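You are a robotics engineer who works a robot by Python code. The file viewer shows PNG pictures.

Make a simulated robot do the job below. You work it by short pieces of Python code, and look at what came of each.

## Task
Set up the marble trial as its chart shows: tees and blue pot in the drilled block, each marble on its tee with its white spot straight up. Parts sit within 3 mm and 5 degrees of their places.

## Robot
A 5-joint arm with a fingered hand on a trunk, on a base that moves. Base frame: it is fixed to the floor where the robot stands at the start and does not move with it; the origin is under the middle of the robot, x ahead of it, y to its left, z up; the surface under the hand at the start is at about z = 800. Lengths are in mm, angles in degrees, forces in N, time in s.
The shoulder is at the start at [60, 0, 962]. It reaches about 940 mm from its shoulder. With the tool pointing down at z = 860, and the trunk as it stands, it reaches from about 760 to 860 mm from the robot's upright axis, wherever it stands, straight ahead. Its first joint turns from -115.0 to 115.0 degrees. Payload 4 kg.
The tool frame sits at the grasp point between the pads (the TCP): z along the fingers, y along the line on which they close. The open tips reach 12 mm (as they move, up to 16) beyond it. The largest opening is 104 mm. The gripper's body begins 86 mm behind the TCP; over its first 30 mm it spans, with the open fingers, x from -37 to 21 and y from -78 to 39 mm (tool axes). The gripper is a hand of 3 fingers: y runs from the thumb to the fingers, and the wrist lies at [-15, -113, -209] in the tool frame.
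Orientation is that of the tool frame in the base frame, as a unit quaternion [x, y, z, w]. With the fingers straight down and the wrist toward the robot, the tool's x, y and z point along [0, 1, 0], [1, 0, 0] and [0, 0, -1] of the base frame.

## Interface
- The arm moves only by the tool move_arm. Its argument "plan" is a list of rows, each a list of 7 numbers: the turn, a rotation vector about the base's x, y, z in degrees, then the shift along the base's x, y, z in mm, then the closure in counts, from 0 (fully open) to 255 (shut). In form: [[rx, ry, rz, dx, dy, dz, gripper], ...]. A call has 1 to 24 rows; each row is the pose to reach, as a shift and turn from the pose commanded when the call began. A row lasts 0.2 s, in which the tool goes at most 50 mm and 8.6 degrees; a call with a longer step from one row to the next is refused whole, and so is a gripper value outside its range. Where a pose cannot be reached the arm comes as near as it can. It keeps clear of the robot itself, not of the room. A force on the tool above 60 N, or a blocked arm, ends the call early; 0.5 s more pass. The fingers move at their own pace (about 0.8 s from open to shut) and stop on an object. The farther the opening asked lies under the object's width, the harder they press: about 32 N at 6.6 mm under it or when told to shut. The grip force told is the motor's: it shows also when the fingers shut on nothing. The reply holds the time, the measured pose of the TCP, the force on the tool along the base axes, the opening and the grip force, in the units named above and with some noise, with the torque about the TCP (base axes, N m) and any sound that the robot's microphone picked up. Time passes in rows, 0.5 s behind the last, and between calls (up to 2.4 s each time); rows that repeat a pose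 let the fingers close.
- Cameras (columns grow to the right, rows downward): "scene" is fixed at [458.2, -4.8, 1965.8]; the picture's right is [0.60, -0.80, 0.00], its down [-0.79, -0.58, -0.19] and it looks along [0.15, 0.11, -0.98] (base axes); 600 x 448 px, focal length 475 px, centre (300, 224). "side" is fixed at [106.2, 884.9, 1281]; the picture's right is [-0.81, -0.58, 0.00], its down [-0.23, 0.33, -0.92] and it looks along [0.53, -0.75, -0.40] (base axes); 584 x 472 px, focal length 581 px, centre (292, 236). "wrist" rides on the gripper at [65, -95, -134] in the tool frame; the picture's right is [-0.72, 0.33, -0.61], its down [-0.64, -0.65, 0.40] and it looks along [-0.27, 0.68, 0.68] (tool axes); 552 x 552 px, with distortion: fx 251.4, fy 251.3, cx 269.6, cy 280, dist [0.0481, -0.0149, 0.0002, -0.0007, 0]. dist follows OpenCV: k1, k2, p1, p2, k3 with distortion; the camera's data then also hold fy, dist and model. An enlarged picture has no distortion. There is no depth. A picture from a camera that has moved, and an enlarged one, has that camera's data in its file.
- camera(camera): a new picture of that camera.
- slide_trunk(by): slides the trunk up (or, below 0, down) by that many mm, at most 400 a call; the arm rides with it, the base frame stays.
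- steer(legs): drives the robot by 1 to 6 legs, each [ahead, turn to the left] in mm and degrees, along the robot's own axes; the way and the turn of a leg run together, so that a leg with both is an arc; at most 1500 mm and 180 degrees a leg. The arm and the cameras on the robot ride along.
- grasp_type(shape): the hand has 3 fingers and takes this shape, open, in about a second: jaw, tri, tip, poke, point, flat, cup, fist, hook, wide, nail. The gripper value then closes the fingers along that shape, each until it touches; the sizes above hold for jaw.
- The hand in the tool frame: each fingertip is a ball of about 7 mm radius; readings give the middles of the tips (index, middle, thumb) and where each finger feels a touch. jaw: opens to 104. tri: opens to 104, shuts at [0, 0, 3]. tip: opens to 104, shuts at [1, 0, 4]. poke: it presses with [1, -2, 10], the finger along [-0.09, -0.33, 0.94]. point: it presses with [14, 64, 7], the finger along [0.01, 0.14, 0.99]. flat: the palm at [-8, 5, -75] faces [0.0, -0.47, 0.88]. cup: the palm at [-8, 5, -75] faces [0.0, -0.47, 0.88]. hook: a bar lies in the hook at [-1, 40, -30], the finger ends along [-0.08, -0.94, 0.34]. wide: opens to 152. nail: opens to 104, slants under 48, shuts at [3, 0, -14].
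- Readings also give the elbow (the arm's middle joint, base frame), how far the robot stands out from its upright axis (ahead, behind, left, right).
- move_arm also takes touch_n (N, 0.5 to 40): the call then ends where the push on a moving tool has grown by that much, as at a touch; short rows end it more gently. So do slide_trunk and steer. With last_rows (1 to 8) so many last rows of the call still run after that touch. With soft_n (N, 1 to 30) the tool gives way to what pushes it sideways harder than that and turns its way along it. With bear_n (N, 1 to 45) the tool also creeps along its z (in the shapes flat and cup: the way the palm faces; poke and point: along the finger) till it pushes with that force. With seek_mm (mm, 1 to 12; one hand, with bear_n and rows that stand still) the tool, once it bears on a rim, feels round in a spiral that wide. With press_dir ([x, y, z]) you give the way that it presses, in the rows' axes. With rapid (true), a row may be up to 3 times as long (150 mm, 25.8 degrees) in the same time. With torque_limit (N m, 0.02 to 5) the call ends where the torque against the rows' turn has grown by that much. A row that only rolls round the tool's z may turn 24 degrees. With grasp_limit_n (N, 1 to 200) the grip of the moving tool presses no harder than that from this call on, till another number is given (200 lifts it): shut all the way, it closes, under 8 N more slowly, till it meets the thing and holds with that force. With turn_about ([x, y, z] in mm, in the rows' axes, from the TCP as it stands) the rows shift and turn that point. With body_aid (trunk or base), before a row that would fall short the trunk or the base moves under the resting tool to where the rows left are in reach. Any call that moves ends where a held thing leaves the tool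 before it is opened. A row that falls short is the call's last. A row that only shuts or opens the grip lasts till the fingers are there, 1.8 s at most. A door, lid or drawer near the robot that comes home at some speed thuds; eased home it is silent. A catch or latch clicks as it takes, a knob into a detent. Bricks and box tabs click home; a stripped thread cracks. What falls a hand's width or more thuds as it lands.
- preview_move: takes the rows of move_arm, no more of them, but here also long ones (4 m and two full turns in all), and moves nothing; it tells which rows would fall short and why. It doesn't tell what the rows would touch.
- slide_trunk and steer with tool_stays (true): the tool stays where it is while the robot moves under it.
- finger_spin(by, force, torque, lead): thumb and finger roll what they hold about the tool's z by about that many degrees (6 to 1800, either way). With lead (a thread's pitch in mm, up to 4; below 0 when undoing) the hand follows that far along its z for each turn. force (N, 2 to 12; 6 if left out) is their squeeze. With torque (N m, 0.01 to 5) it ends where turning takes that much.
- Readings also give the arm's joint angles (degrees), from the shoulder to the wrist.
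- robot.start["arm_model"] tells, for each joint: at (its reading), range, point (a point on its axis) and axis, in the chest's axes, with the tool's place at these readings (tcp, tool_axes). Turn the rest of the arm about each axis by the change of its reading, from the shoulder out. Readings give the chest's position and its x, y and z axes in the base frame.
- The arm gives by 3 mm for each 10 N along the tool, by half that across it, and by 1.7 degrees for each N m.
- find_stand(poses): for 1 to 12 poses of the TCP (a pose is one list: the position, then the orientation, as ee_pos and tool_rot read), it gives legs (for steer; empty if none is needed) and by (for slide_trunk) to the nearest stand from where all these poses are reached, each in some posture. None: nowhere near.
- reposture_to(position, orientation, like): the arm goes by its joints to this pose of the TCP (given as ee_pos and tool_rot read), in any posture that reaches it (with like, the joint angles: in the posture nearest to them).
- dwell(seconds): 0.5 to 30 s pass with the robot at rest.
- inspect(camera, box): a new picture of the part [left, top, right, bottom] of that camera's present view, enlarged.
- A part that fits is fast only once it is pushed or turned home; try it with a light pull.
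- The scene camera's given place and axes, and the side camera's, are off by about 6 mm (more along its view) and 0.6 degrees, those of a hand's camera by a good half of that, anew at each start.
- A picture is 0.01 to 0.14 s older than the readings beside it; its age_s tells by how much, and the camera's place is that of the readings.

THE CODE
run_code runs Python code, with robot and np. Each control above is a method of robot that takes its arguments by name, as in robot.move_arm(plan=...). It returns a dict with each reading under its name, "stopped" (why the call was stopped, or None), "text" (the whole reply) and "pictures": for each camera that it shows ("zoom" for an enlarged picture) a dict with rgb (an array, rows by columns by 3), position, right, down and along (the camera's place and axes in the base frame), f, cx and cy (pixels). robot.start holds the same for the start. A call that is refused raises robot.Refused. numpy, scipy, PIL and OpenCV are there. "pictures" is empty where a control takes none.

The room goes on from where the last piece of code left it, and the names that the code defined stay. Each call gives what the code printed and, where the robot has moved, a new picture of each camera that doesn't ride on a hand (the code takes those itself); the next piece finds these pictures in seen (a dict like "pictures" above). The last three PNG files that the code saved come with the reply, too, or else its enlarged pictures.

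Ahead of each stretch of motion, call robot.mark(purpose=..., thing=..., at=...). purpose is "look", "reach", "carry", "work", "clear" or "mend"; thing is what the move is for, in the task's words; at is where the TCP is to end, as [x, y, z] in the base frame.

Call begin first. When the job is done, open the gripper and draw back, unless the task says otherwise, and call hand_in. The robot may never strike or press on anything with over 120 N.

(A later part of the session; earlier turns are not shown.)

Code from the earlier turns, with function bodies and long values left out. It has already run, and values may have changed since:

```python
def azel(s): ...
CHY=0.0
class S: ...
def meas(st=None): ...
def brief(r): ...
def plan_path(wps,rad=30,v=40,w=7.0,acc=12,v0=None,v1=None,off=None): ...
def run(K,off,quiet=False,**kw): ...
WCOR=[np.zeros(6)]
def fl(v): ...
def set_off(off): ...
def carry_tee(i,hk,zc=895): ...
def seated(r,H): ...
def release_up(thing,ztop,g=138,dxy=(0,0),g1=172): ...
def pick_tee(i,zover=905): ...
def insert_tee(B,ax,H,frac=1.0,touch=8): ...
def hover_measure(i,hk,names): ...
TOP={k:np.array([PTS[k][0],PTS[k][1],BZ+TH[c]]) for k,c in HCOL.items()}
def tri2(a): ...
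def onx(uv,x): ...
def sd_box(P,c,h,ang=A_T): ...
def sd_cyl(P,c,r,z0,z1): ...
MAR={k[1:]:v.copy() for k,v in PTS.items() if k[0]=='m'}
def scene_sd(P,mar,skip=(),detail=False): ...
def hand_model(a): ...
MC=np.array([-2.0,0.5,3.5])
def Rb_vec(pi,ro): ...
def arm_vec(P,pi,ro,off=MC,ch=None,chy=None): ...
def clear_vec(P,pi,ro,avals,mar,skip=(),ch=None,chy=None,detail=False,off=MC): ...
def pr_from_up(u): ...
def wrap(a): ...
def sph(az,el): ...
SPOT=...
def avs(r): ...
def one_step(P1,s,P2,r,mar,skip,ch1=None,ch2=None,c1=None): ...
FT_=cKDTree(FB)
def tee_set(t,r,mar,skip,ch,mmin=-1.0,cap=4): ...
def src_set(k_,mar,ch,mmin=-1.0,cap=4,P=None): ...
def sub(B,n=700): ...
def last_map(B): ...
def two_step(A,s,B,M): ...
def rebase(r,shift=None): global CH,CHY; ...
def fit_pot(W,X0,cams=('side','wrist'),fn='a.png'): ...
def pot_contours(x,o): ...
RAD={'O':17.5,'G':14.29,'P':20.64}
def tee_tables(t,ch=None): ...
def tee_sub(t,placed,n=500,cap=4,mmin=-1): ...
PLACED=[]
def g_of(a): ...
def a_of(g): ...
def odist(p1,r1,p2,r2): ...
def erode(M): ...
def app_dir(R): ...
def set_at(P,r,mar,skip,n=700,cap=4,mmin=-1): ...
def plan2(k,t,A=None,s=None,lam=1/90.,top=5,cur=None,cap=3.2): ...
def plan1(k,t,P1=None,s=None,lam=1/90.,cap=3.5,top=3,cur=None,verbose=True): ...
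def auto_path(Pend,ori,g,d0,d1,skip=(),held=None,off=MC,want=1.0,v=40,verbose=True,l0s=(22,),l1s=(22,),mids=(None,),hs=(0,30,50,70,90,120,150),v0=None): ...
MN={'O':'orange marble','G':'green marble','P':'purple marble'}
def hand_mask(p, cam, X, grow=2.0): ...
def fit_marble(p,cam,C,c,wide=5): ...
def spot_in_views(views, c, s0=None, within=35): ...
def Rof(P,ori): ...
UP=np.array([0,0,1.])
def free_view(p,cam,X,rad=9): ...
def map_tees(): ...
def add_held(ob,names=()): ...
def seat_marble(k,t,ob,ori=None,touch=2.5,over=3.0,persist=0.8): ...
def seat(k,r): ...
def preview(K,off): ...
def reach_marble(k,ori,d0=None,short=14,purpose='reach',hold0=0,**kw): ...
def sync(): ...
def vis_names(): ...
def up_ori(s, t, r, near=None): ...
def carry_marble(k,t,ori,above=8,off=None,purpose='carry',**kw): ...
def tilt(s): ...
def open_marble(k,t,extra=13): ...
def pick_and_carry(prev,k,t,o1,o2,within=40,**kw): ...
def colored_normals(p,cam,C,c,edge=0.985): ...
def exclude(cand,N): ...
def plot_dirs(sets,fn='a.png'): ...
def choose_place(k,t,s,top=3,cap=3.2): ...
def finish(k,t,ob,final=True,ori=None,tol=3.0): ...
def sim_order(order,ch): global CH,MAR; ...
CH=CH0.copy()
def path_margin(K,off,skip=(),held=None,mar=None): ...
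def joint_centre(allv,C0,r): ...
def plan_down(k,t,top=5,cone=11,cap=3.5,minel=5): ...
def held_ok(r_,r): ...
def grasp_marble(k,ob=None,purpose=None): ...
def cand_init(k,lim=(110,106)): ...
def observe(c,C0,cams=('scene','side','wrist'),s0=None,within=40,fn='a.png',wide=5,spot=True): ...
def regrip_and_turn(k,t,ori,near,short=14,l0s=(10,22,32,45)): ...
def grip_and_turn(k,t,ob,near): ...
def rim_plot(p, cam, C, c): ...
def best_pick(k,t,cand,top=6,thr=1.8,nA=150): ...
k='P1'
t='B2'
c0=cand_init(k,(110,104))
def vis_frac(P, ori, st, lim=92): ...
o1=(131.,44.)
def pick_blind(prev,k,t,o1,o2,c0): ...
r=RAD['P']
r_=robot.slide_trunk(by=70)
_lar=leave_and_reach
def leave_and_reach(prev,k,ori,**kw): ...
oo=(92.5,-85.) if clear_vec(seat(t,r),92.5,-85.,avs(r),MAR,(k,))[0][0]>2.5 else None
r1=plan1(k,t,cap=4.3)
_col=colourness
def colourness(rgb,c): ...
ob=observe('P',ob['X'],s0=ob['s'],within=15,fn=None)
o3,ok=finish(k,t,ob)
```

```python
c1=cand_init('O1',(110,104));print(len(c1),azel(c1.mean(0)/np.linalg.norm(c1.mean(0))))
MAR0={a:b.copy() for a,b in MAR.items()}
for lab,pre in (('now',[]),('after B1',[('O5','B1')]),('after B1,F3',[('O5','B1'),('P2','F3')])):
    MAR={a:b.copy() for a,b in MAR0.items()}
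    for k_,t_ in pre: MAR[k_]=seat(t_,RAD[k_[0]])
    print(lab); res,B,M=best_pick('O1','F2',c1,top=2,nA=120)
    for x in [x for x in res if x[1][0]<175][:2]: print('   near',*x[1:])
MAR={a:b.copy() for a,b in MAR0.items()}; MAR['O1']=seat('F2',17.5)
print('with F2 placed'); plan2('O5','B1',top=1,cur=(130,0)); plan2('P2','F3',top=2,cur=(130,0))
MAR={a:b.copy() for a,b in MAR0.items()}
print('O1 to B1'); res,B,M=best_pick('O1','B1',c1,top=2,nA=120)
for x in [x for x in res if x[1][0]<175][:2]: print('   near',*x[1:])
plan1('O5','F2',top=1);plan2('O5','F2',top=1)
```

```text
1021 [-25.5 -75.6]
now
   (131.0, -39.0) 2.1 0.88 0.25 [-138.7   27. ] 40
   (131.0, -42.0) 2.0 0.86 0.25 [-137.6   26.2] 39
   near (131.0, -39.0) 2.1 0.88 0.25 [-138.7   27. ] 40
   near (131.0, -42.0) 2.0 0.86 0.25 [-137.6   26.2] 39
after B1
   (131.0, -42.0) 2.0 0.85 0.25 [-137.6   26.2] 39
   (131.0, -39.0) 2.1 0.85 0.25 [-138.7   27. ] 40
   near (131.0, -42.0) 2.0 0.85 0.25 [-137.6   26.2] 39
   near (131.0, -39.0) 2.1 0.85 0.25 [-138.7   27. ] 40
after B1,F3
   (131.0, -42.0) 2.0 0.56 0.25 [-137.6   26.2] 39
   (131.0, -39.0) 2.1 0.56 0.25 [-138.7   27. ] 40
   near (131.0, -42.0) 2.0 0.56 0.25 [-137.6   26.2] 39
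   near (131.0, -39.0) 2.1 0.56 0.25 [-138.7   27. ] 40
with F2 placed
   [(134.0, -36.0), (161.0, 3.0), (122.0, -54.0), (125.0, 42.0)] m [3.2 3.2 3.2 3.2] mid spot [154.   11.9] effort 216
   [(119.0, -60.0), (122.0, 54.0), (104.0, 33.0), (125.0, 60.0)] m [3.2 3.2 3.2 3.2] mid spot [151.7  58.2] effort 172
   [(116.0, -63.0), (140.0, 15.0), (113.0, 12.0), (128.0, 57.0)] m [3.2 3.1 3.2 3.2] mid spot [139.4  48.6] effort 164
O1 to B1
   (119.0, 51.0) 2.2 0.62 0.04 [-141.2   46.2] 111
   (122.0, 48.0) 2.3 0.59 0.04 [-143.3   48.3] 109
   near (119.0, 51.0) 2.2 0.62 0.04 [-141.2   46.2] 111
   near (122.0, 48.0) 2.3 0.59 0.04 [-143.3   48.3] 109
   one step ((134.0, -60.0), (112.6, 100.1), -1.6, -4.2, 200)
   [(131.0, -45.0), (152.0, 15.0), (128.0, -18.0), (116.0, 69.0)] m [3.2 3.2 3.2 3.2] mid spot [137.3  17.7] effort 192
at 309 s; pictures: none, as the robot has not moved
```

```python
def pick_and_carry(prev,k,t,o1,o2,within=25,**kw):
    c=k[0];r=RAD[c]
    ob=leave_and_reach(prev,k,o1,**kw); dw=ob['F']['wrist']['C']-MAR[k]
    assert np.linalg.norm(dw)<3.5 and ob['F']['wrist']['n']>22
    if ob['ns']>25 and ob['s']@SPOT[k]>np.cos(np.radians(12)): SPOT[k]=ob['s']
    grasp_marble(k,ob)
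    ob=observe(c,MAR[k],s0=SPOT[k],within=20,fn='b.png',wide=4)
    if ob['ns']>25 and ob['s']@SPOT[k]>np.cos(np.radians(12)): print('   turned by',np.degrees(np.arccos(ob['s']@SPOT[k])).round(1)); SPOT[k]=ob['s']
    if callable(o2): o2=o2()
    carry_marble(k,t,o2,l0s=(35,55),l1s=(22,35))
    ob=observe(c,S.Cexp,s0=S.sexp,within=within); print('   hover offset',ob['X']-seat(t,r))
    if ob['s'] is None: ob['s']=S.sexp
    plan1(k,t,P1=seat(t,r),s=ob['s'],top=2); return ob
k='O5';t='B1'
pl=plan2(k,t,top=4)
ob=pick_and_carry('P1',k,t,pl[0][0],pl[0][1])
```

```text
[(131.0, -45.0), (146.0, -18.0), (107.0, -57.0), (134.0, 48.0)] m [3.2 3.2 3.2 3.2] mid spot [167.2   0.6] effort 204
   [(131.0, -45.0), (149.0, -21.0), (107.0, -57.0), (137.0, 48.0)] m [3.2 3.2 3.2 3.2] mid spot [169.8   1.9] effort 204
   [(131.0, -45.0), (158.0, -6.0), (113.0, -48.0), (128.0, 42.0)] m [3.2 3.2 3.2 3.2] mid spot [155.1  12.9] effort 205
   [(131.0, -45.0), (155.0, -3.0), (113.0, -48.0), (125.0, 42.0)] m [3.2 3.2 3.2 3.2] mid spot [152.9  12.1] effort 205
   path (50, 40, 22, None) rows 12 min margin 4.3 at [701. 227. 956. 105. -54. 140.] ends 4.9 7.4
stopped None | time_s 312.1 | ee_pos [797.5, 299.3, 833.4] | wrist_force [0.7, 1.1, -0.5] | opening 47.1 | grasp_force 0.0 | fingertips [[5.9, 31.1, 4.4], [-10.6, 30.7, 3.6], [-0.2, -32.0, 3.0]] | joint angles [-26.7, 92.5, 0.0, 58.8, 0.0, -20.1, -44.8]
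    ["joints allow a turn about the tool's z of: [0.0, 0.0]"]
   err [-0.35 -0.74  0.43] [0.06 0.34 0.01] rows 12 chest [111.2, 1.3, 1360.6]
   seen {'scene': (80, 31.9), 'side': (77, 31.1), 'wrist': (73, 29.5)} centre [805.05 297.11 817.65] sd [0.12 0.09 0.15] d [ 0.22 -0.17 -0.  ] no spot
   wrist delta [0.26 0.24 0.51]
   residual [ 1.08 -0.58  0.14] in tool [-1.11  0.02  0.53] force [0.3, 1.3, -0.7]
stopped None | time_s 314.4 | ee_pos [802.7, 298.3, 819.9] | wrist_force [0.2, 0.9, -0.4] | opening 29.0 | grasp_force 4.8 | fingertips [[5.8, 20.9, 4.1], [-11.3, 20.7, 3.7], [-0.2, -24.2, 2.3]] | joint angles [-26.6, 95.5, 0.0, 54.6, 0.0, -18.8, -45.0]
    ['mean force: [0.15, 0.16, 0.35]', 'touch: [[3.2, 16.2, 3.8], [-8.6, 16.0, 4.1], [-0.2, -18.2, 2.4]]', "joints allow a turn about the tool's z of: [0.0, 0.0]"]
   seen {'scene': (59, 23.0), 'side': (44, 14.9), 'wrist': (24, 2.9)} centre [804.79 296.44 817.78] sd [0.14 0.1  0.18] d [-0.05 -0.84  0.12] spot [-172.   -19.7] n [0, 39] alpha 24.3
   turned by 1.4
   path (0, 35, 22, None) rows 9 min margin 3.9 at [804. 298. 818. 131. -45. 255.] ends 3.9 9.0
stopped None | time_s 316.6 | ee_pos [691.4, 282.8, 896.7] | wrist_force [-0.3, -0.1, -0.8] | opening 29.2 | grasp_force 7.0 | fingertips [[5.8, 20.9, 4.1], [-11.3, 20.7, 3.7], [-0.2, -24.2, 2.3]] | joint angles [-28.3, 71.6, 0.0, 88.1, 0.0, -13.4, -18.0]
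    ['touch: [[3.8, 16.2, 3.8], [-8.8, 16.0, 3.7], [-0.3, -17.3, 3.8]]', "joints allow a turn about the tool's z of: [0.0, 0.0]"]
   err [-0.19 -0.11  0.41] [-0.14  0.03  0.2 ] rows 9 chest [111.3, 1.3, 1360.5]
   expected spot [167.9   1.6]
   seen {'scene': (0, 0.0), 'side': (89, 33.1), 'wrist': (65, 28.8)} centre [691.24 281.48 893.39] sd [0.95 0.98 0.63] d [-1.36  0.25 -0.82] spot [166.6   1.5] n [72, 57] alpha 24.5
   hover offset [-1.54  0.14  7.59]
   one step ((107.0, -60.0), (134.0, 44.9), 4.1, 6.0, 166)
   one step ((107.0, -57.0), (134.1, 48.0), 3.5, 4.0, 164)
at 317 s; pictures: scene, side, b.png, a.png
```

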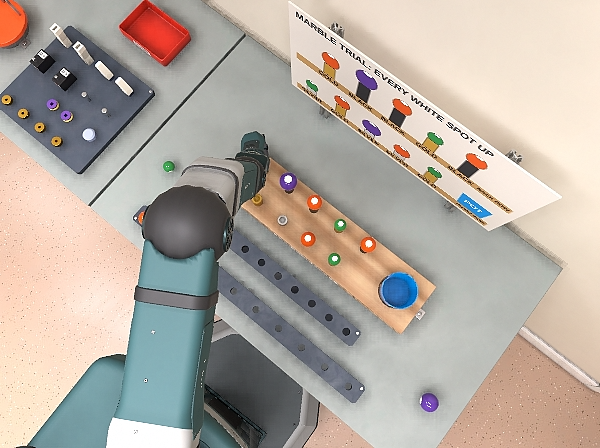

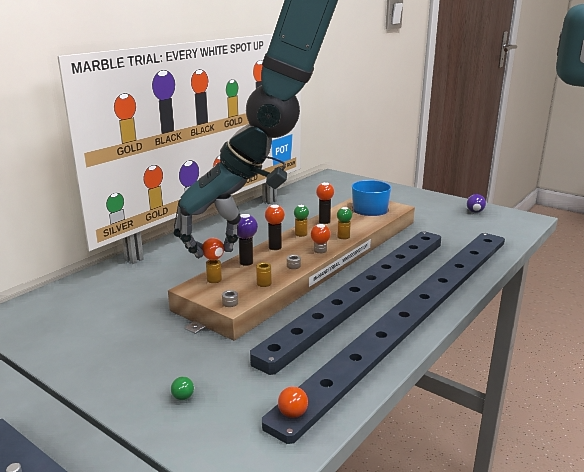

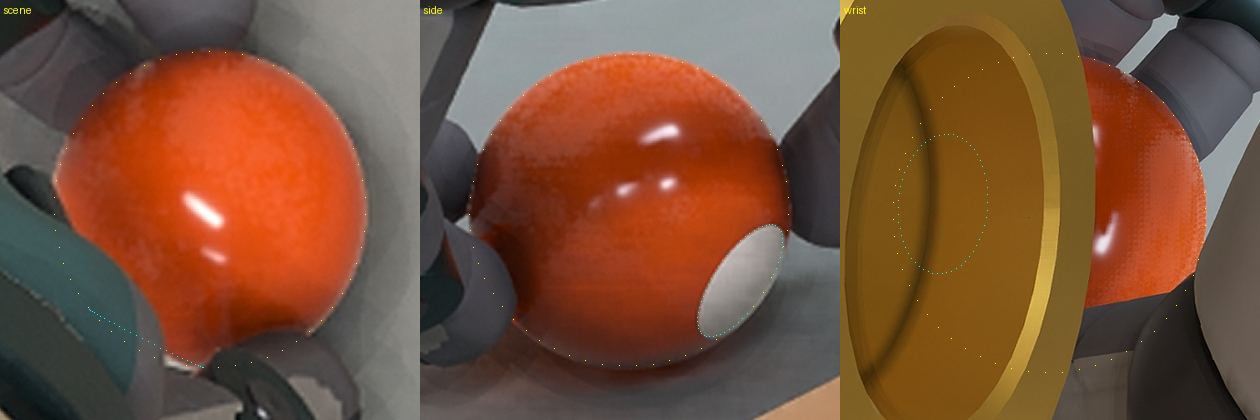

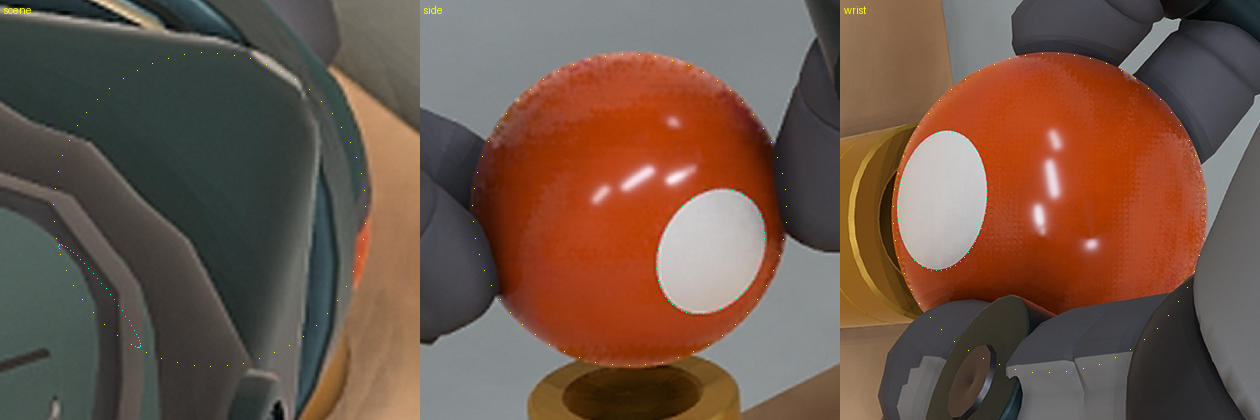

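```python
o3,ok=finish(k,t,ob,final=False); assert ok
r1=plan1(k,t,cap=4.3)
ob=regrip_and_turn(k,t,r1[1],r1[2])
```

```text
stopped stopped in row 4: the force on the tool changed by as much as was asked; the commanded pose now lies on the row's line, as far along as the tool got | time_s 318.1 | ee_pos [692.8, 283.4, 889.2] | wrist_force [-0.4, -0.1, 0.4] | opening 29.2 | grasp_force 6.5 | fingertips [[5.8, 20.9, 4.1], [-11.3, 20.7, 3.7], [-0.2, -24.2, 2.3]] | joint angles [-28.2, 72.7, 0.0, 86.9, 0.0, -13.5, -18.1]
    ['touch: [[4.4, 15.8, 4.3], [-9.0, 16.6, 4.1], [-0.3, -18.2, 3.5]]', "joints allow a turn about the tool's z of: [0.0, 0.0]", "stopped in row 4: the force on the tool changed by as much as was asked; the commanded pose now lies on the row's line, as far along as the tool got"]
   err [0. 0. 0.] [0. 0. 0.] rows 4 chest [111.0, 1.3, 1360.5]
   centre by reading - seat [-0.14  0.74  0.09]
   seen {'scene': (0, 0.0), 'side': (74, 28.9), 'wrist': (60, 25.1)} centre [692.8  281.34 886.49] sd [0.95 0.98 0.65] d [ 0.17 -0.74  0.61] spot [166.8   0.7] n [72, 55] alpha 24.4
   seated offset [ 0.03 -0.    0.7 ] tilt 89.3
   opening 45.3 force [0.0, -0.7, 0.0]
   seen {'scene': (0, 0.0), 'side': (104, 46.7), 'wrist': (71, 24.8)} centre [692.98 280.61 885.91] sd [0.95 0.97 0.64] d [ 0.21 -0.73  0.11] spot [163.1  -0.7] n [72, 52] alpha 24.5
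   released offset [ 0.21 -0.73  0.11] tilt 90.7
   one step ((107.0, -63.0), (129.8, 42.7), 4.8, 6.5, 168)
   one step ((110.0, -66.0), (128.8, 42.0), 6.0, 6.6, 170)
   one step ((107.0, -66.0), (129.6, 39.6), 5.5, 8.0, 170)
   path (0, 10, 4, None) rows 12 min margin 3.4 at [695. 282. 886. 146. -18. 140.] ends 3.4 6.7
stopped None | time_s 321.9 | ee_pos [681.4, 280.9, 897.6] | wrist_force [-0.1, -0.7, 1.0] | opening 46.6 | grasp_force 0.0 | fingertips [[6.0, 30.9, 3.9], [-10.7, 31.9, 4.1], [-0.1, -31.6, 2.8]] | joint angles [-31.2, 85.4, 0.0, 96.8, 0.0, -75.2, -62.6]
    ["joints allow a turn about the tool's z of: [0.0, 0.0]"]
   err [-0.06 -0.37 -0.09] [ 0.29  0.12 -0.08] rows 12 chest [111.3, 1.3, 1360.6]
   seen {'scene': (72, 34.5), 'side': (42, 16.1), 'wrist': (94, 45.7)} centre [692.94 280.94 886.07] sd [0.11 0.1  0.16] d [ 0.16 -0.4   0.28] spot [162.4   0. ] n [2, 24, 59] alpha 24.3
   wrist delta [-0.06  0.4   1.79]
   residual [ 0.23 -0.66  0.06] in tool [-0.33 -0.57  0.24] force [0.0, -0.1, -0.3]
stopped None | time_s 324.0 | ee_pos [689.2, 281.1, 887.5] | wrist_force [-0.4, 0.4, -0.5] | opening 30.2 | grasp_force 5.2 | fingertips [[6.5, 20.2, 3.9], [-11.5, 20.4, 4.4], [1.1, -25.3, 2.9]] | joint angles [-31.0, 87.1, 0.0, 94.0, 0.0, -74.0, -62.7]
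    ['mean force: [0.01, -0.03, 0.35]', 'touch: [[4.1, 14.1, 3.9], [-9.0, 14.2, 4.2], [0.0, -19.2, 2.4]]', "joints allow a turn about the tool's z of: [0.0, 0.0]"]
   seen {'scene': (74, 31.6), 'side': (0, 0.0), 'wrist': (53, 19.5)} centre [693.3  278.72 886.37] sd [0.25 0.29 1.01] d [ 0.53 -2.62  0.58] spot [162.1  -0.2] n [6, 60] alpha 24.5
   turned by 0.4
   final [129.1  41.9] [6.76] [('joint', array([50.98]))]
   path (0, 12, 4, None) rows 19 min margin 5.7 at [692. 282. 887. 107. -63. 255.] ends 5.7 9.0
stopped None | time_s 328.4 | ee_pos [692.7, 279.9, 896.6] | wrist_force [-0.5, 0.1, 0.2] | opening 28.4 | grasp_force 7.5 | fingertips [[5.3, 19.1, 4.5], [-11.5, 20.4, 4.4], [1.1, -25.3, 2.9]] | joint angles [-25.0, 76.2, 0.0, 97.0, 0.0, -44.2, 42.3]
    ['touch: [[4.7, 15.6, 3.9], [-8.3, 14.5, 4.0], [-2.2, -20.2, 3.4]]', "joints allow a turn about the tool's z of: [0.0, 0.0]"]
   err [ 0.21 -1.3  -0.36] [ 0.37  0.07 -0.08] rows 19 chest [111.2, 1.3, 1360.5]
   expected spot [-78.8  89.6]
   seen {'scene': (43, 14.3), 'side': (69, 27.4), 'wrist': (79, 31.5)} centre [690.42 282.18 890.81] sd [0.12 0.13 0.14] d [-2.56  2.11 -2.63] spot [-106.    89.1] n [72, 39, 72] alpha 24.3
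   hover offset [-2.35  0.84  5.01] tilt 0.9
at 328 s; pictures: scene, side, b.png, a.png
```

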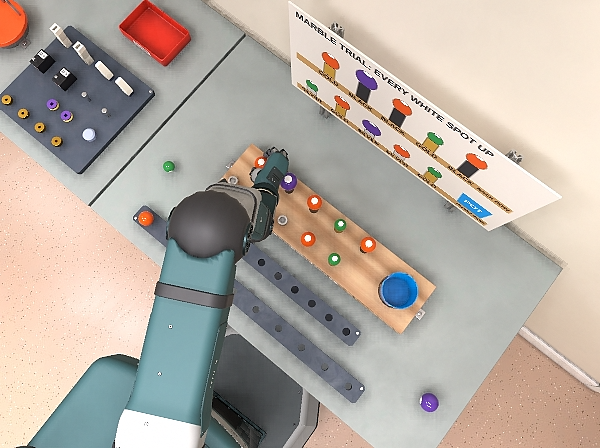

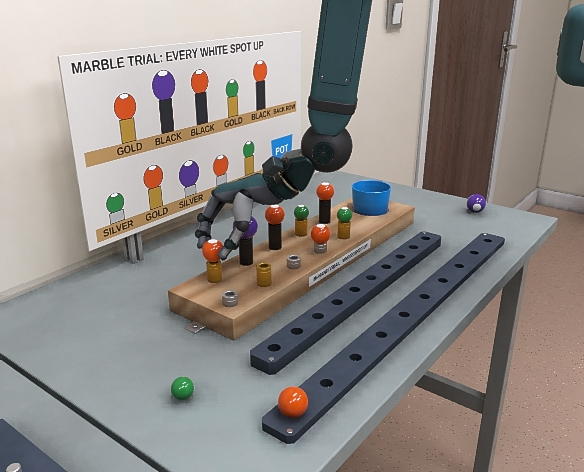

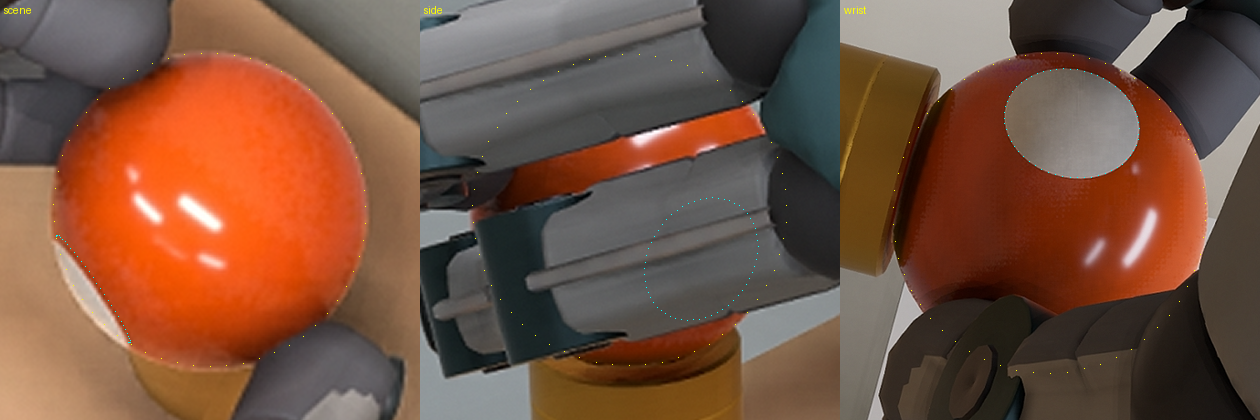

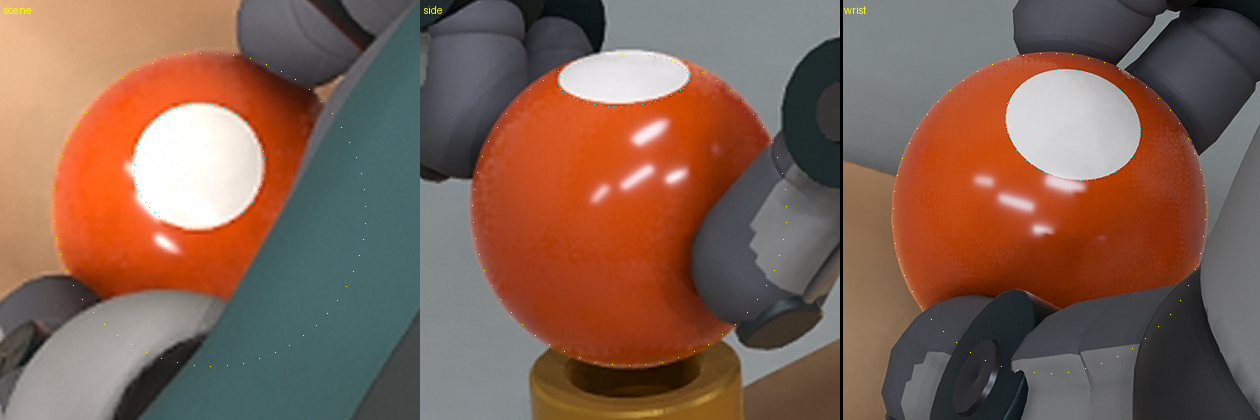

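```python
o3,ok=finish(k,t,ob); assert ok; PLACED.append(t)
k='O1';t='F2';c0=c1
res,B,M=best_pick(k,t,c0,top=5,nA=200)
def place_options(o1):
    st=c0@Rof(MAR[k],o1);st=st[np.random.default_rng(0).choice(len(st),150,replace=False)]
    Bp={a:b[(B['m']>1.8)&(B['pi']<175)] for a,b in B.items()}
    s2=np.einsum('bij,sj->bsi',Bp['R'],st); mm=M[FT_.query(s2.reshape(-1,3))[1]].reshape(-1,len(st)); fr=(mm>1.6).mean(1)
    for lo,hi in((-120,-70),(-70,-40),(-40,-10),(-10,20),(20,50),(50,100)):
        kk=np.where((Bp['ro']>=lo)&(Bp['ro']<hi))[0]
        if len(kk)==0: continue
        i=kk[fr[kk].argmax()]; o=(float(Bp['pi'][i]),float(Bp['ro'][i]))
        print('   ',o,Bp['m'][i].round(1),'feasible',fr[i].round(2),'any in band',(mm[kk].max(0)>1.6).mean().round(2),'visible',vis_frac(seat(t,17.5)+UP*10,o,st).mean().round(2))
for o in ((131.,-39.),(125.,42.)): print(o,clear_vec(MAR[k],*o,avs(17.5),MAR,(k,))[0]); place_options(o)
```

```text
trim to [129.6  41.1] margin [7.67]
stopped stopped in row 4: the force on the tool changed by as much as was asked; the commanded pose now lies on the row's line, as far along as the tool got | time_s 329.8 | ee_pos [696.2, 280.3, 892.7] | wrist_force [-0.1, 0.3, 0.5] | opening 28.7 | grasp_force 7.2 | fingertips [[5.3, 19.1, 4.5], [-11.5, 20.4, 4.4], [1.1, -25.3, 2.9]] | joint angles [-24.8, 76.7, 0.0, 95.7, 0.0, -42.6, 41.8]
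    ['touch: [[4.4, 14.8, 4.3], [-9.0, 14.1, 3.9], [-1.7, -19.8, 3.5]]', "joints allow a turn about the tool's z of: [0.0, 0.0]", "stopped in row 4: the force on the tool changed by as much as was asked; the commanded pose now lies on the row's line, as far along as the tool got"]
   err [0. 0. 0.] [0. 0. 0.] rows 4 chest [111.1, 1.2, 1360.5]
   centre by reading - seat [1.07 1.13 1.1 ]
   seen {'scene': (41, 13.4), 'side': (64, 28.7), 'wrist': (69, 30.2)} centre [693.2  281.22 886.27] sd [0.13 0.13 0.14] d [-0.65 -1.25 -0.63] spot [-41.6  89.4] n [69, 39, 72] alpha 24.5
   seated offset [ 0.43 -0.12  0.47] tilt 0.6
   opening 46.3 force [0.3, -0.4, 0.2]
   seen {'scene': (54, 24.1), 'side': (69, 25.9), 'wrist': (77, 31.1)} centre [692.89 280.71 886.14] sd [0.11 0.11 0.14] d [ 0.12 -0.63  0.34] spot [-87.5  86.3] n [61, 37, 72] alpha 24.5
   released offset [ 0.12 -0.63  0.34] tilt 3.7
   (131.0, -39.0) 2.1 0.85 0.25 [-138.7   27. ] 81
   (131.0, -42.0) 2.0 0.85 0.25 [-137.6   26.2] 84
   (119.0, 51.0) 2.2 0.84 0.04 [-141.2   46.2] 14
   (122.0, 48.0) 2.3 0.81 0.04 [-143.3   48.3] 10
   (125.0, 42.0) 2.4 0.8 0.02 [-146.4   49.3] 5
(131.0, -39.0) [2.06]
    (98.0, -87.0) 2.4 feasible 0.29 any in band 0.49 visible 0.21
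    (155.0, -42.0) 2.1 feasible 0.47 any in band 0.74 visible 0.14
    (164.0, -21.0) 1.8 feasible 0.56 any in band 0.86 visible 0.31
    (161.0, 9.0) 3.4 feasible 0.61 any in band 0.81 visible 0.55
    (140.0, 21.0) 2.6 feasible 0.41 any in band 0.59 visible 0.56
    (92.0, 84.0) 4.0 feasible 0.55 any in band 0.57 visible 0.86
(125.0, 42.0) [2.38]
    (98.0, -84.0) 3.3 feasible 0.68 any in band 0.69 visible 0.85
    (98.0, -66.0) 3.2 feasible 0.65 any in band 0.7 visible 0.8
    (119.0, -36.0) 3.4 feasible 0.43 any in band 0.73 visible 0.35
    (161.0, 9.0) 3.4 feasible 0.54 any in band 0.77 visible 0.0
    (125.0, 39.0) 2.1 feasible 0.39 any in band 0.61 visible 0.03
    (128.0, 54.0) 2.6 feasible 0.39 any in band 0.58 visible 0.11
at 331 s; pictures: scene, side, b.png, a.png
```

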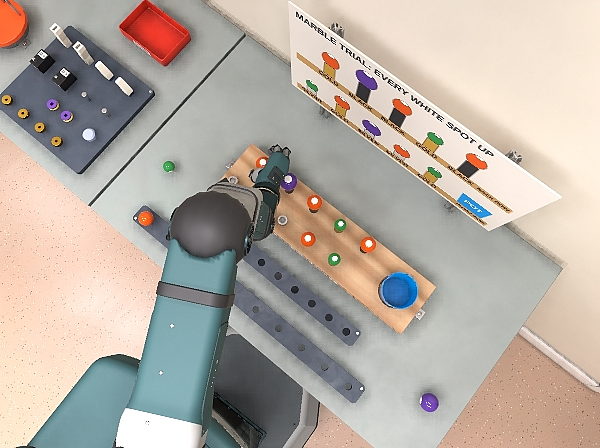

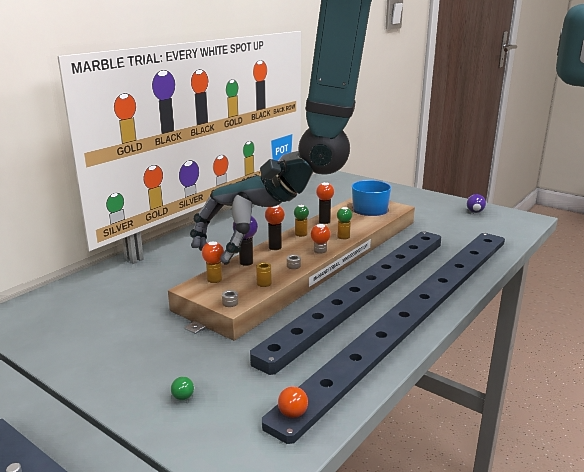

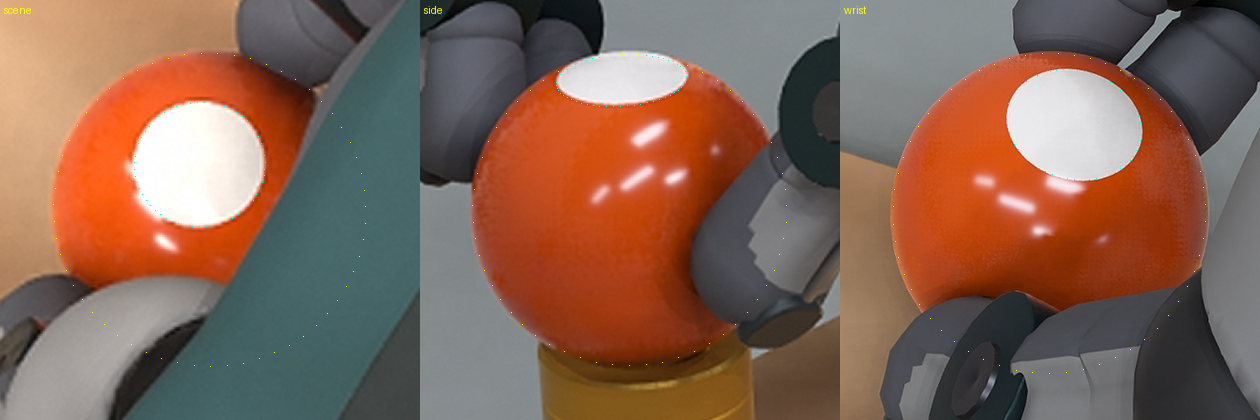

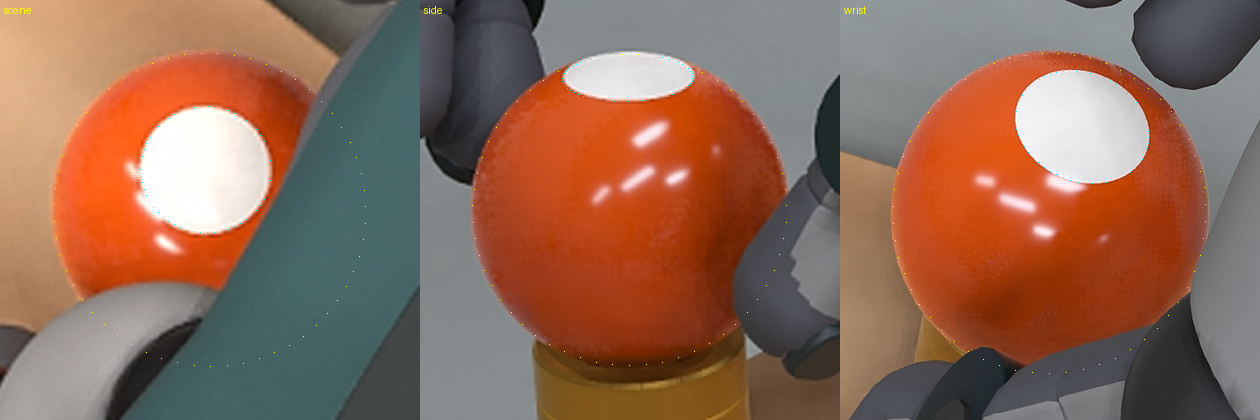

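```python
for i in range(3):
    o=observe('O',seat('B1',17.5),s0=SPOT['O5'],within=20,wide=3)
    print(o['X']-seat('B1',17.5), tilt(o['s']), azel(o['s']), o['ns'])
```

```text
seen {'scene': (54, 24.1), 'side': (70, 26.9), 'wrist': (77, 31.1)} centre [692.89 280.71 886.14] sd [0.11 0.11 0.14] d [ 0.12 -0.63  0.34] spot [-87.5  86.3] n [61, 38, 72] alpha 24.5
[ 0.12 -0.63  0.34] 3.7 [-87.5  86.3] 171
   seen {'scene': (54, 24.1), 'side': (69, 25.9), 'wrist': (77, 31.1)} centre [692.89 280.71 886.14] sd [0.11 0.11 0.14] d [ 0.12 -0.63  0.34] spot [-87.4  86.3] n [61, 37, 72] alpha 24.5
[ 0.12 -0.63  0.34] 3.7 [-87.4  86.3] 170
   seen {'scene': (54, 24.1), 'side': (68, 25.0), 'wrist': (77, 31.1)} centre [692.9  280.71 886.15] sd [0.11 0.11 0.14] d [ 0.12 -0.63  0.35] spot [-87.6  86.3] n [61, 37, 72] alpha 24.5
[ 0.12 -0.63  0.35] 3.7 [-87.6  86.3] 170
at 331 s; pictures: a.png
```

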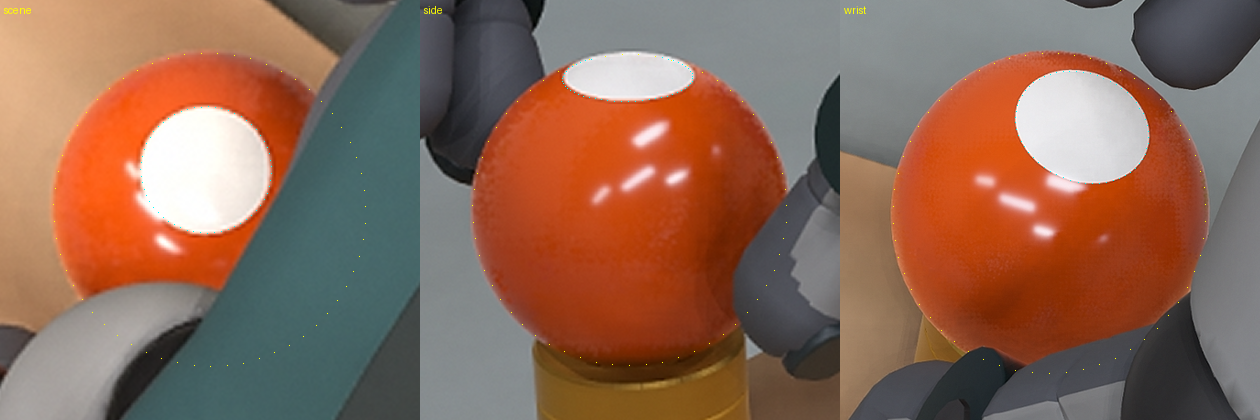

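```python
k,t='O5','B1'; r=17.5
TOP['B1']=TOP['B1']+np.array([0.1,-0.55,0.0]); MAR[k]=seat(t,r); SPOT[k]=o['s']
pm,Rm=meas(); print(pm, Rm.T@(o['X']-pm), MC, S.pitch,S.roll)
print(up_ori(o['s'],t,r), clear_vec(seat(t,r),*up_ori(o['s'],t,r),avs(r),MAR,(k,),detail=True))
```

```text
[696.4 280.6 892.5] [-3.43 -3.97  5.01] [-2.   0.5  3.5] 129.8 41.8
(131.1211529652355, 37.214068937010126) (array([8.1]), array([[[ 0.02,  0.99,  0.11],
        [ 0.89, -0.07,  0.45],
        [ 0.46,  0.08, -0.89]]]), array([[-25.03,  76.28,  95.65, -40.81,  37.21]]), [('joint', array([51.35]))])
at 331 s; pictures: none, as the robot has not moved
```

```python
robot.mark(purpose='mend',thing=MN['O'],at=fl(S.p))
grasp_marble(k,o)
ob=observe('O',MAR[k],s0=SPOT[k],within=20,fn='b.png',wide=4); print(tilt(ob['s']))
if ob['ns']>25: SPOT[k]=ob['s']
ori=up_ori(SPOT[k],t,r); print(ori)
set_off(S.R.T@(ob['X']-S.p)); pm,Rm=meas(); om=Rm.T@(ob['X']-pm)
K,off=plan_path([(*(ob['X']+UP*3),S.pitch,S.roll),(*(seat(t,r)+UP*5),*ori)],rad=[(2,2)],v=4,w=3,acc=5,v0=2,v1=2)
print(len(K)); r_=run(K,off)
pm,Rm=meas(); ob=observe('O',pm+Rm@om,s0=UP,within=25); print(ob['X']-seat(t,r),tilt(ob['s']))
```

```text
residual [-1.26 -1.24 -0.79] in tool [-1.56 -1.15 -0.12] force [-0.3, 0.7, 0.2]
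   residual [-0.76 -0.44  0.21]
stopped None | time_s 333.4 | ee_pos [691.4, 280.8, 890.2] | wrist_force [0.4, 0.0, -0.4] | opening 29.3 | grasp_force 5.2 | fingertips [[6.3, 19.4, 4.1], [-11.2, 20.6, 4.2], [-0.2, -25.1, 3.4]] | joint angles [-25.0, 77.2, 0.0, 95.9, 0.0, -43.8, 42.0]
    ['mean force: [0.16, 0.0, 0.37]', 'touch: [[4.2, 15.8, 3.8], [-8.8, 14.4, 2.5], [-0.3, -19.3, 2.6]]', "joints allow a turn about the tool's z of: [0.0, 0.0]"]
   seen {'scene': (39, 11.0), 'side': (50, 18.4), 'wrist': (48, 18.4)} centre [690.25 280.46 886.8 ] sd [0.14 0.13 0.15] d [-2.63 -0.33  1.  ] spot [-126.6   85.2] n [59, 39, 72] alpha 24.7
4.8
(134.01211802157533, 38.59615675722197)
3
stopped None | time_s 334.5 | ee_pos [695.0, 280.4, 893.7] | wrist_force [0.0, -0.1, 0.2] | opening 28.6 | grasp_force 7.2 | fingertips [[6.3, 19.4, 4.1], [-11.2, 20.6, 4.2], [-0.2, -25.1, 3.4]] | joint angles [-25.1, 75.0, 0.0, 95.0, 0.0, -36.3, 38.5]
    ['touch: [[3.8, 14.7, 4.0], [-8.3, 15.9, 4.0], [-0.9, -19.2, 3.3]]', "joints allow a turn about the tool's z of: [0.0, 0.0]"]
   err [-0.89 -2.36 -0.77] [ 0.   -0.34  0.1 ] rows 3 chest [111.2, 1.3, 1360.5]
   seen {'scene': (35, 8.3), 'side': (72, 31.2), 'wrist': (70, 29.7)} centre [692.89 280.45 889.99] sd [0.14 0.14 0.14] d [-0.83  0.68 -0.4 ] spot [ 6.2 88.4] n [30, 39, 72] alpha 24.6
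[ 0.01 -0.34  4.19] 1.6
at 335 s; pictures: scene, side, b.png, a.png
```

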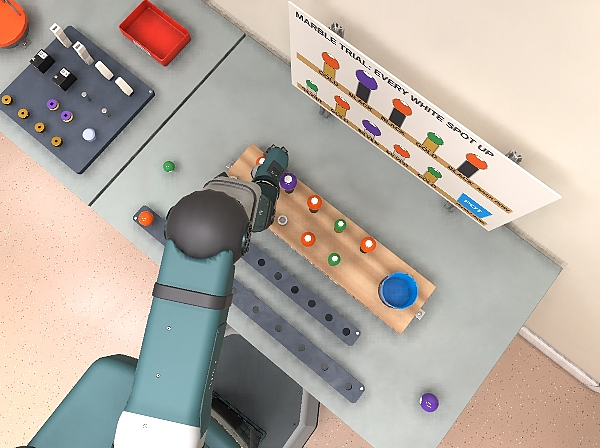

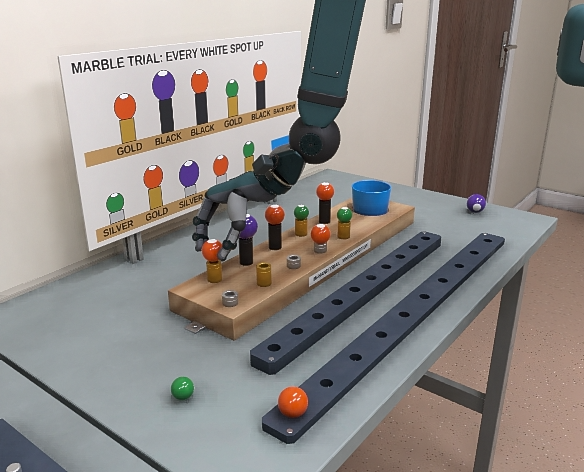

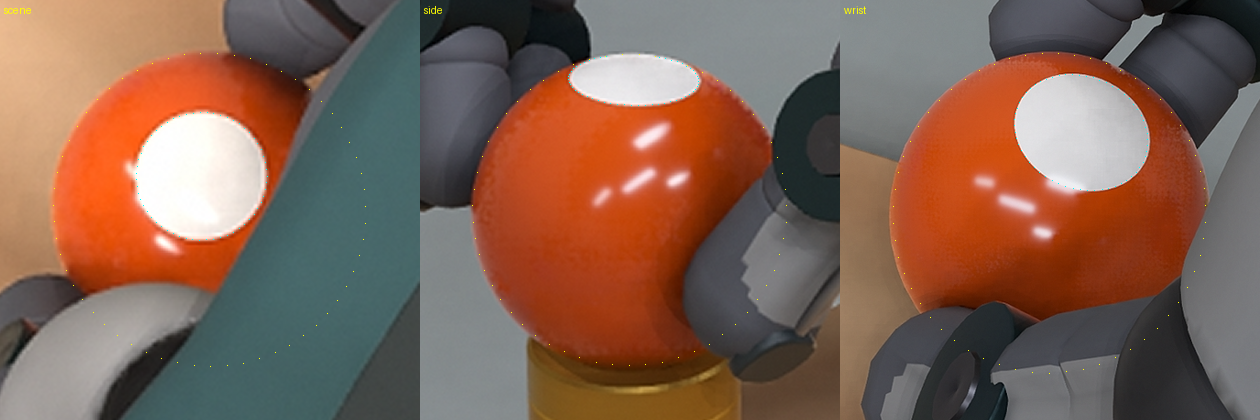

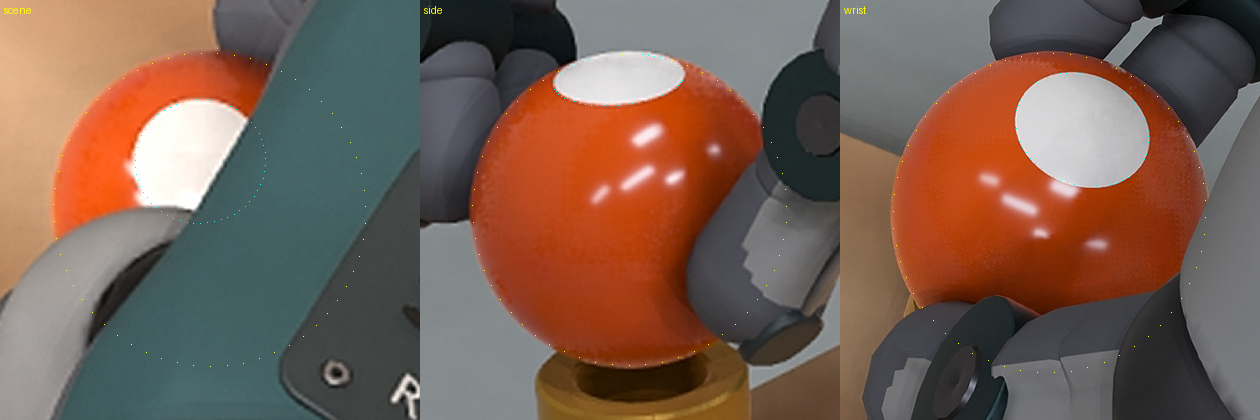

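```python
o3,ok=finish(k,t,ob); print(ok)
```

```text
trim to [132.5  37.9] margin [7.64]
stopped stopped in row 3: the force on the tool changed by as much as was asked; the commanded pose now lies on the row's line, as far along as the tool got | time_s 335.7 | ee_pos [694.6, 281.9, 889.4] | wrist_force [-0.1, -0.6, 1.0] | opening 28.7 | grasp_force 7.1 | fingertips [[7.3, 19.6, 3.6], [-11.2, 20.6, 4.2], [-0.2, -25.1, 3.4]] | joint angles [-25.1, 76.2, 0.0, 94.7, 0.0, -38.6, 38.0]
    ['touch: [[4.7, 14.7, 4.3], [-8.6, 14.9, 2.5], [-1.2, -19.9, 2.7]]', "joints allow a turn about the tool's z of: [0.0, 0.0]", "stopped in row 3: the force on the tool changed by as much as was asked; the commanded pose now lies on the row's line, as far along as the tool got"]
   err [0. 0. 0.] [0. 0. 0.] rows 3 chest [111.1, 1.2, 1360.5]
   centre by reading - seat [-0.29  1.16 -0.16]
   seen {'scene': (36, 8.9), 'side': (58, 21.8), 'wrist': (71, 30.3)} centre [692.94 280.93 886.12] sd [0.14 0.14 0.15] d [ 0.36 -1.02  0.48] spot [159.7  89.4] n [38, 41, 68] alpha 24.6
   seated offset [0.06 0.14 0.32] tilt 0.6
   opening 45.4 force [-0.6, -0.4, 0.1]
   seen {'scene': (45, 15.7), 'side': (70, 26.0), 'wrist': (83, 35.0)} centre [692.8  280.86 886.03] sd [0.12 0.12 0.14] d [-0.08  0.07  0.23] spot [139.1  89.9] n [45, 41, 71] alpha 24.6
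   released offset [-0.08  0.07  0.23] tilt 0.1
True
at 337 s; pictures: scene, side, b.png, a.png
```

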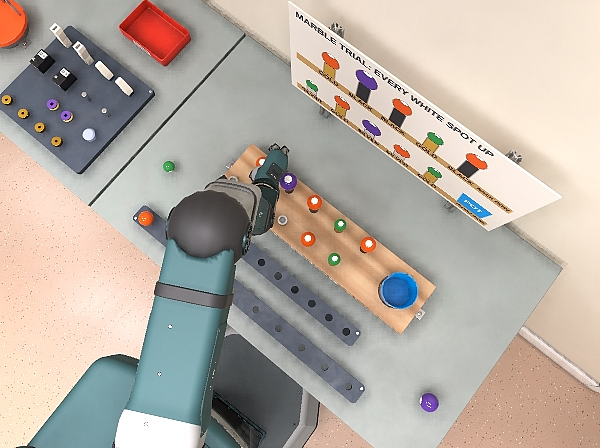

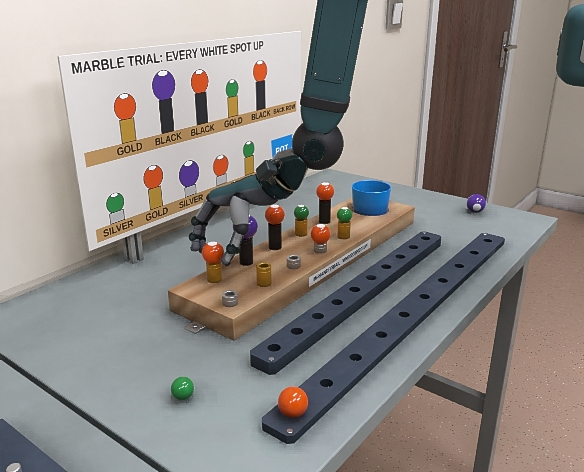

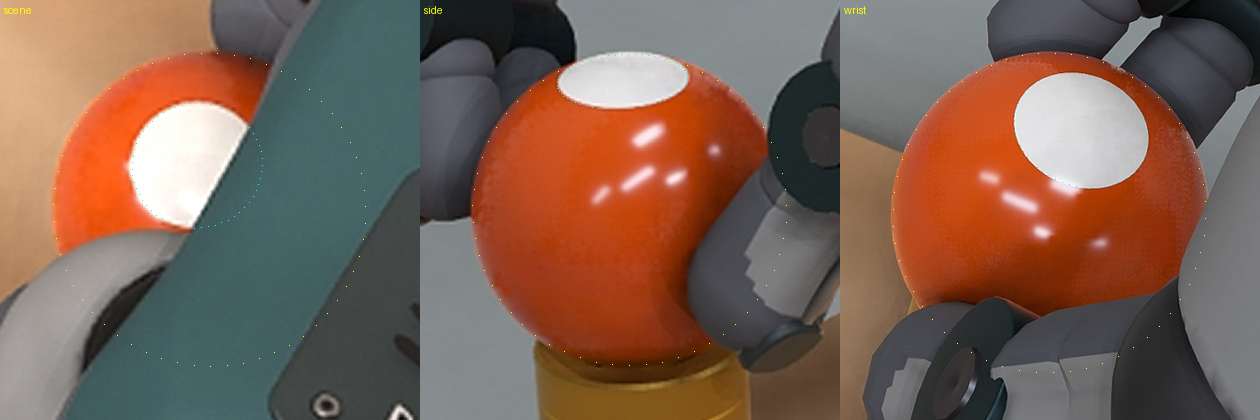

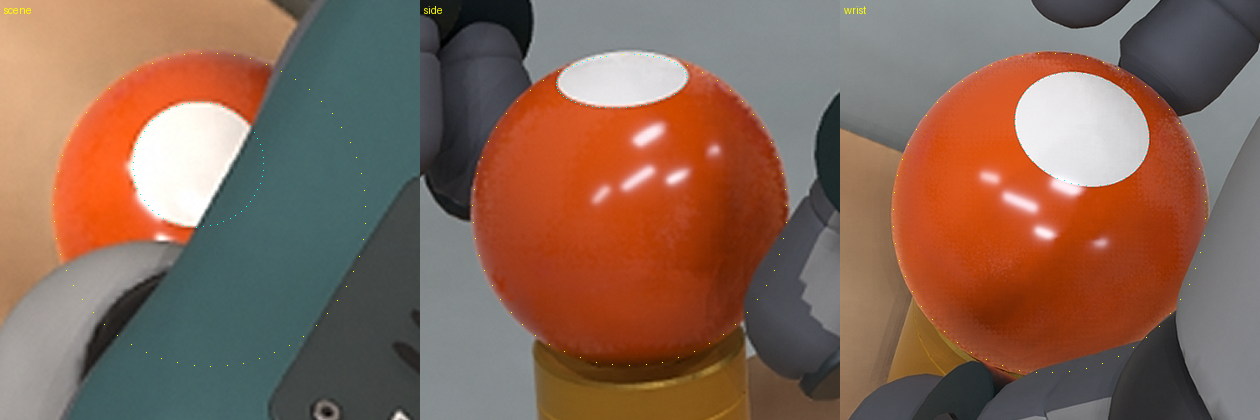

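```python
k,t='O1','F2'
print(len(c0), azel(c0.mean(0)/np.linalg.norm(c0.mean(0))))
plot_dirs([c0],'b.png')
```

```text
1021 [-25.5 -75.6]
at 337 s; pictures: b.png
```

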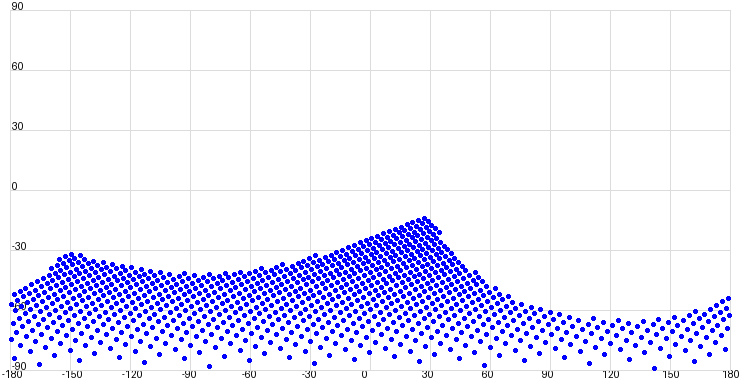

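```python
r=17.5
print(clear_vec(MAR[k],125,42,avs(r),MAR,(k,),detail=True)[0::3])
print(clear_vec(seat(t,r),98,-84,avs(r),MAR,(k,),detail=True)[0::3])
```

```text
(array([2.38]), [('joint', array([45.88])), ('mrk', 2, 4.9), ('mrk', 2, 5.5)])
(array([3.3]), [('joint', array([15.48])), ('F2', 0, 5.8)])
at 337 s; pictures: none, as the robot has not moved
```

```python
ob,cand=pick_blind('O5',k,t,(125,42),(98,-84),c0)
```

```text
path (30, 40, 22, None) rows 14 min margin 2.8 at [695. 282. 885. 132.  38. 140.] ends 2.8 7.5
stopped None | time_s 339.8 | ee_pos [423.0, 436.6, 844.1] | wrist_force [-0.7, -0.1, -0.7] | opening 46.9 | grasp_force 0.0 | fingertips [[6.1, 30.7, 3.5], [-11.3, 31.4, 3.6], [0.4, -32.2, 3.4]] | joint angles [-56.2, 85.7, 0.0, 103.9, 0.0, -64.6, 41.8]
    ["joints allow a turn about the tool's z of: [0.0, 0.0]"]
   err [ 0.8  -0.17 -0.4 ] [-0.13 -0.08  0.14] rows 14 chest [111.2, 1.4, 1360.6]
   seen {'scene': (55, 25.0), 'side': (108, 49.1), 'wrist': (78, 29.3)} centre [423.06 441.96 827.45] sd [0.1  0.11 0.14] d [-0.11  0.05  0.13] no spot
   wrist delta [ 0.51 -0.05  0.31]
   residual [-1.52 -0.18  0.36] in tool [ 0.68 -1.4  -0.22] force [0.0, -0.5, -0.7]
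stopped None | time_s 342.1 | ee_pos [421.5, 440.9, 832.4] | wrist_force [0.6, 0.3, 0.7] | opening 28.8 | grasp_force 4.9 | fingertips [[6.1, 19.8, 4.1], [-11.0, 21.3, 4.3], [-0.1, -25.0, 3.1]] | joint angles [-56.5, 87.6, 0.0, 101.4, 0.0, -64.0, 42.0]
    ['mean force: [0.7, 0.35, 0.38]', 'touch: [[3.6, 15.2, 3.9], [-8.7, 15.7, 3.8], [-0.7, -19.0, 3.7]]', "joints allow a turn about the tool's z of: [0.0, 0.0]"]
   path (0, 35, 22, None) rows 21 min margin 3.6 at [423. 442. 829. 125.  42. 255.] ends 3.6 9.0
stopped None | time_s 346.7 | ee_pos [617.1, 245.3, 892.7] | wrist_force [0.3, -0.4, -0.5] | opening 30.3 | grasp_force 6.6 | fingertips [[6.1, 19.8, 4.1], [-11.0, 21.3, 4.3], [-0.1, -24.5, 2.9]] | joint angles [-32.6, 94.9, 0.0, 100.7, 0.0, -97.7, -84.1]
    ['touch: [[4.0, 15.5, 4.2], [-8.6, 15.5, 4.2], [-1.2, -19.3, 3.1]]', "joints allow a turn about the tool's z of: [0.0, -10.0]"]
   err [ 1.04  0.32 -0.11] [ 0.05 -0.09  0.1 ] rows 21 chest [111.2, 1.4, 1360.6]
   expected spot [-13.6  23.5]
   seen {'scene': (63, 20.9), 'side': (43, 14.1), 'wrist': (40, 8.7)} centre [619.54 243.56 894.31] sd [0.1  0.12 0.18] d [-0.57 -1.49  0.62] spot [-56.2  23.7] n [44, 0, 0] alpha 24.4
   hover offset [ 0.47 -1.17  8.51]
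114
first pointed [-143.6  -51. ]
   one step ((125.0, -12.0), (98.9, -79.3), 3.6, 4.5, 149)
   one step ((128.0, -12.0), (100.0, -79.7), 4.7, 4.1, 151)
   one step ((125.0, -9.0), (98.7, -76.1), 3.6, 5.4, 152)
   [(98.0, -84.0), (101.0, -81.0), (128.0, -9.0), (98.0, -78.0)] m [3.2 3.2 3.2 3.2] mid spot [-55.7  20.6] effort 155
   [(98.0, -84.0), (101.0, -81.0), (137.0, -9.0), (101.0, -81.0)] m [3.2 3.2 3.2 3.2] mid spot [-55.7  20.6] effort 164
   [(98.0, -84.0), (101.0, -81.0), (140.0, -9.0), (101.0, -81.0)] m [3.2 3.2 3.2 3.2] mid spot [-55.7  20.6] effort 167
at 347 s; pictures: scene, side, a.png, b.png
```

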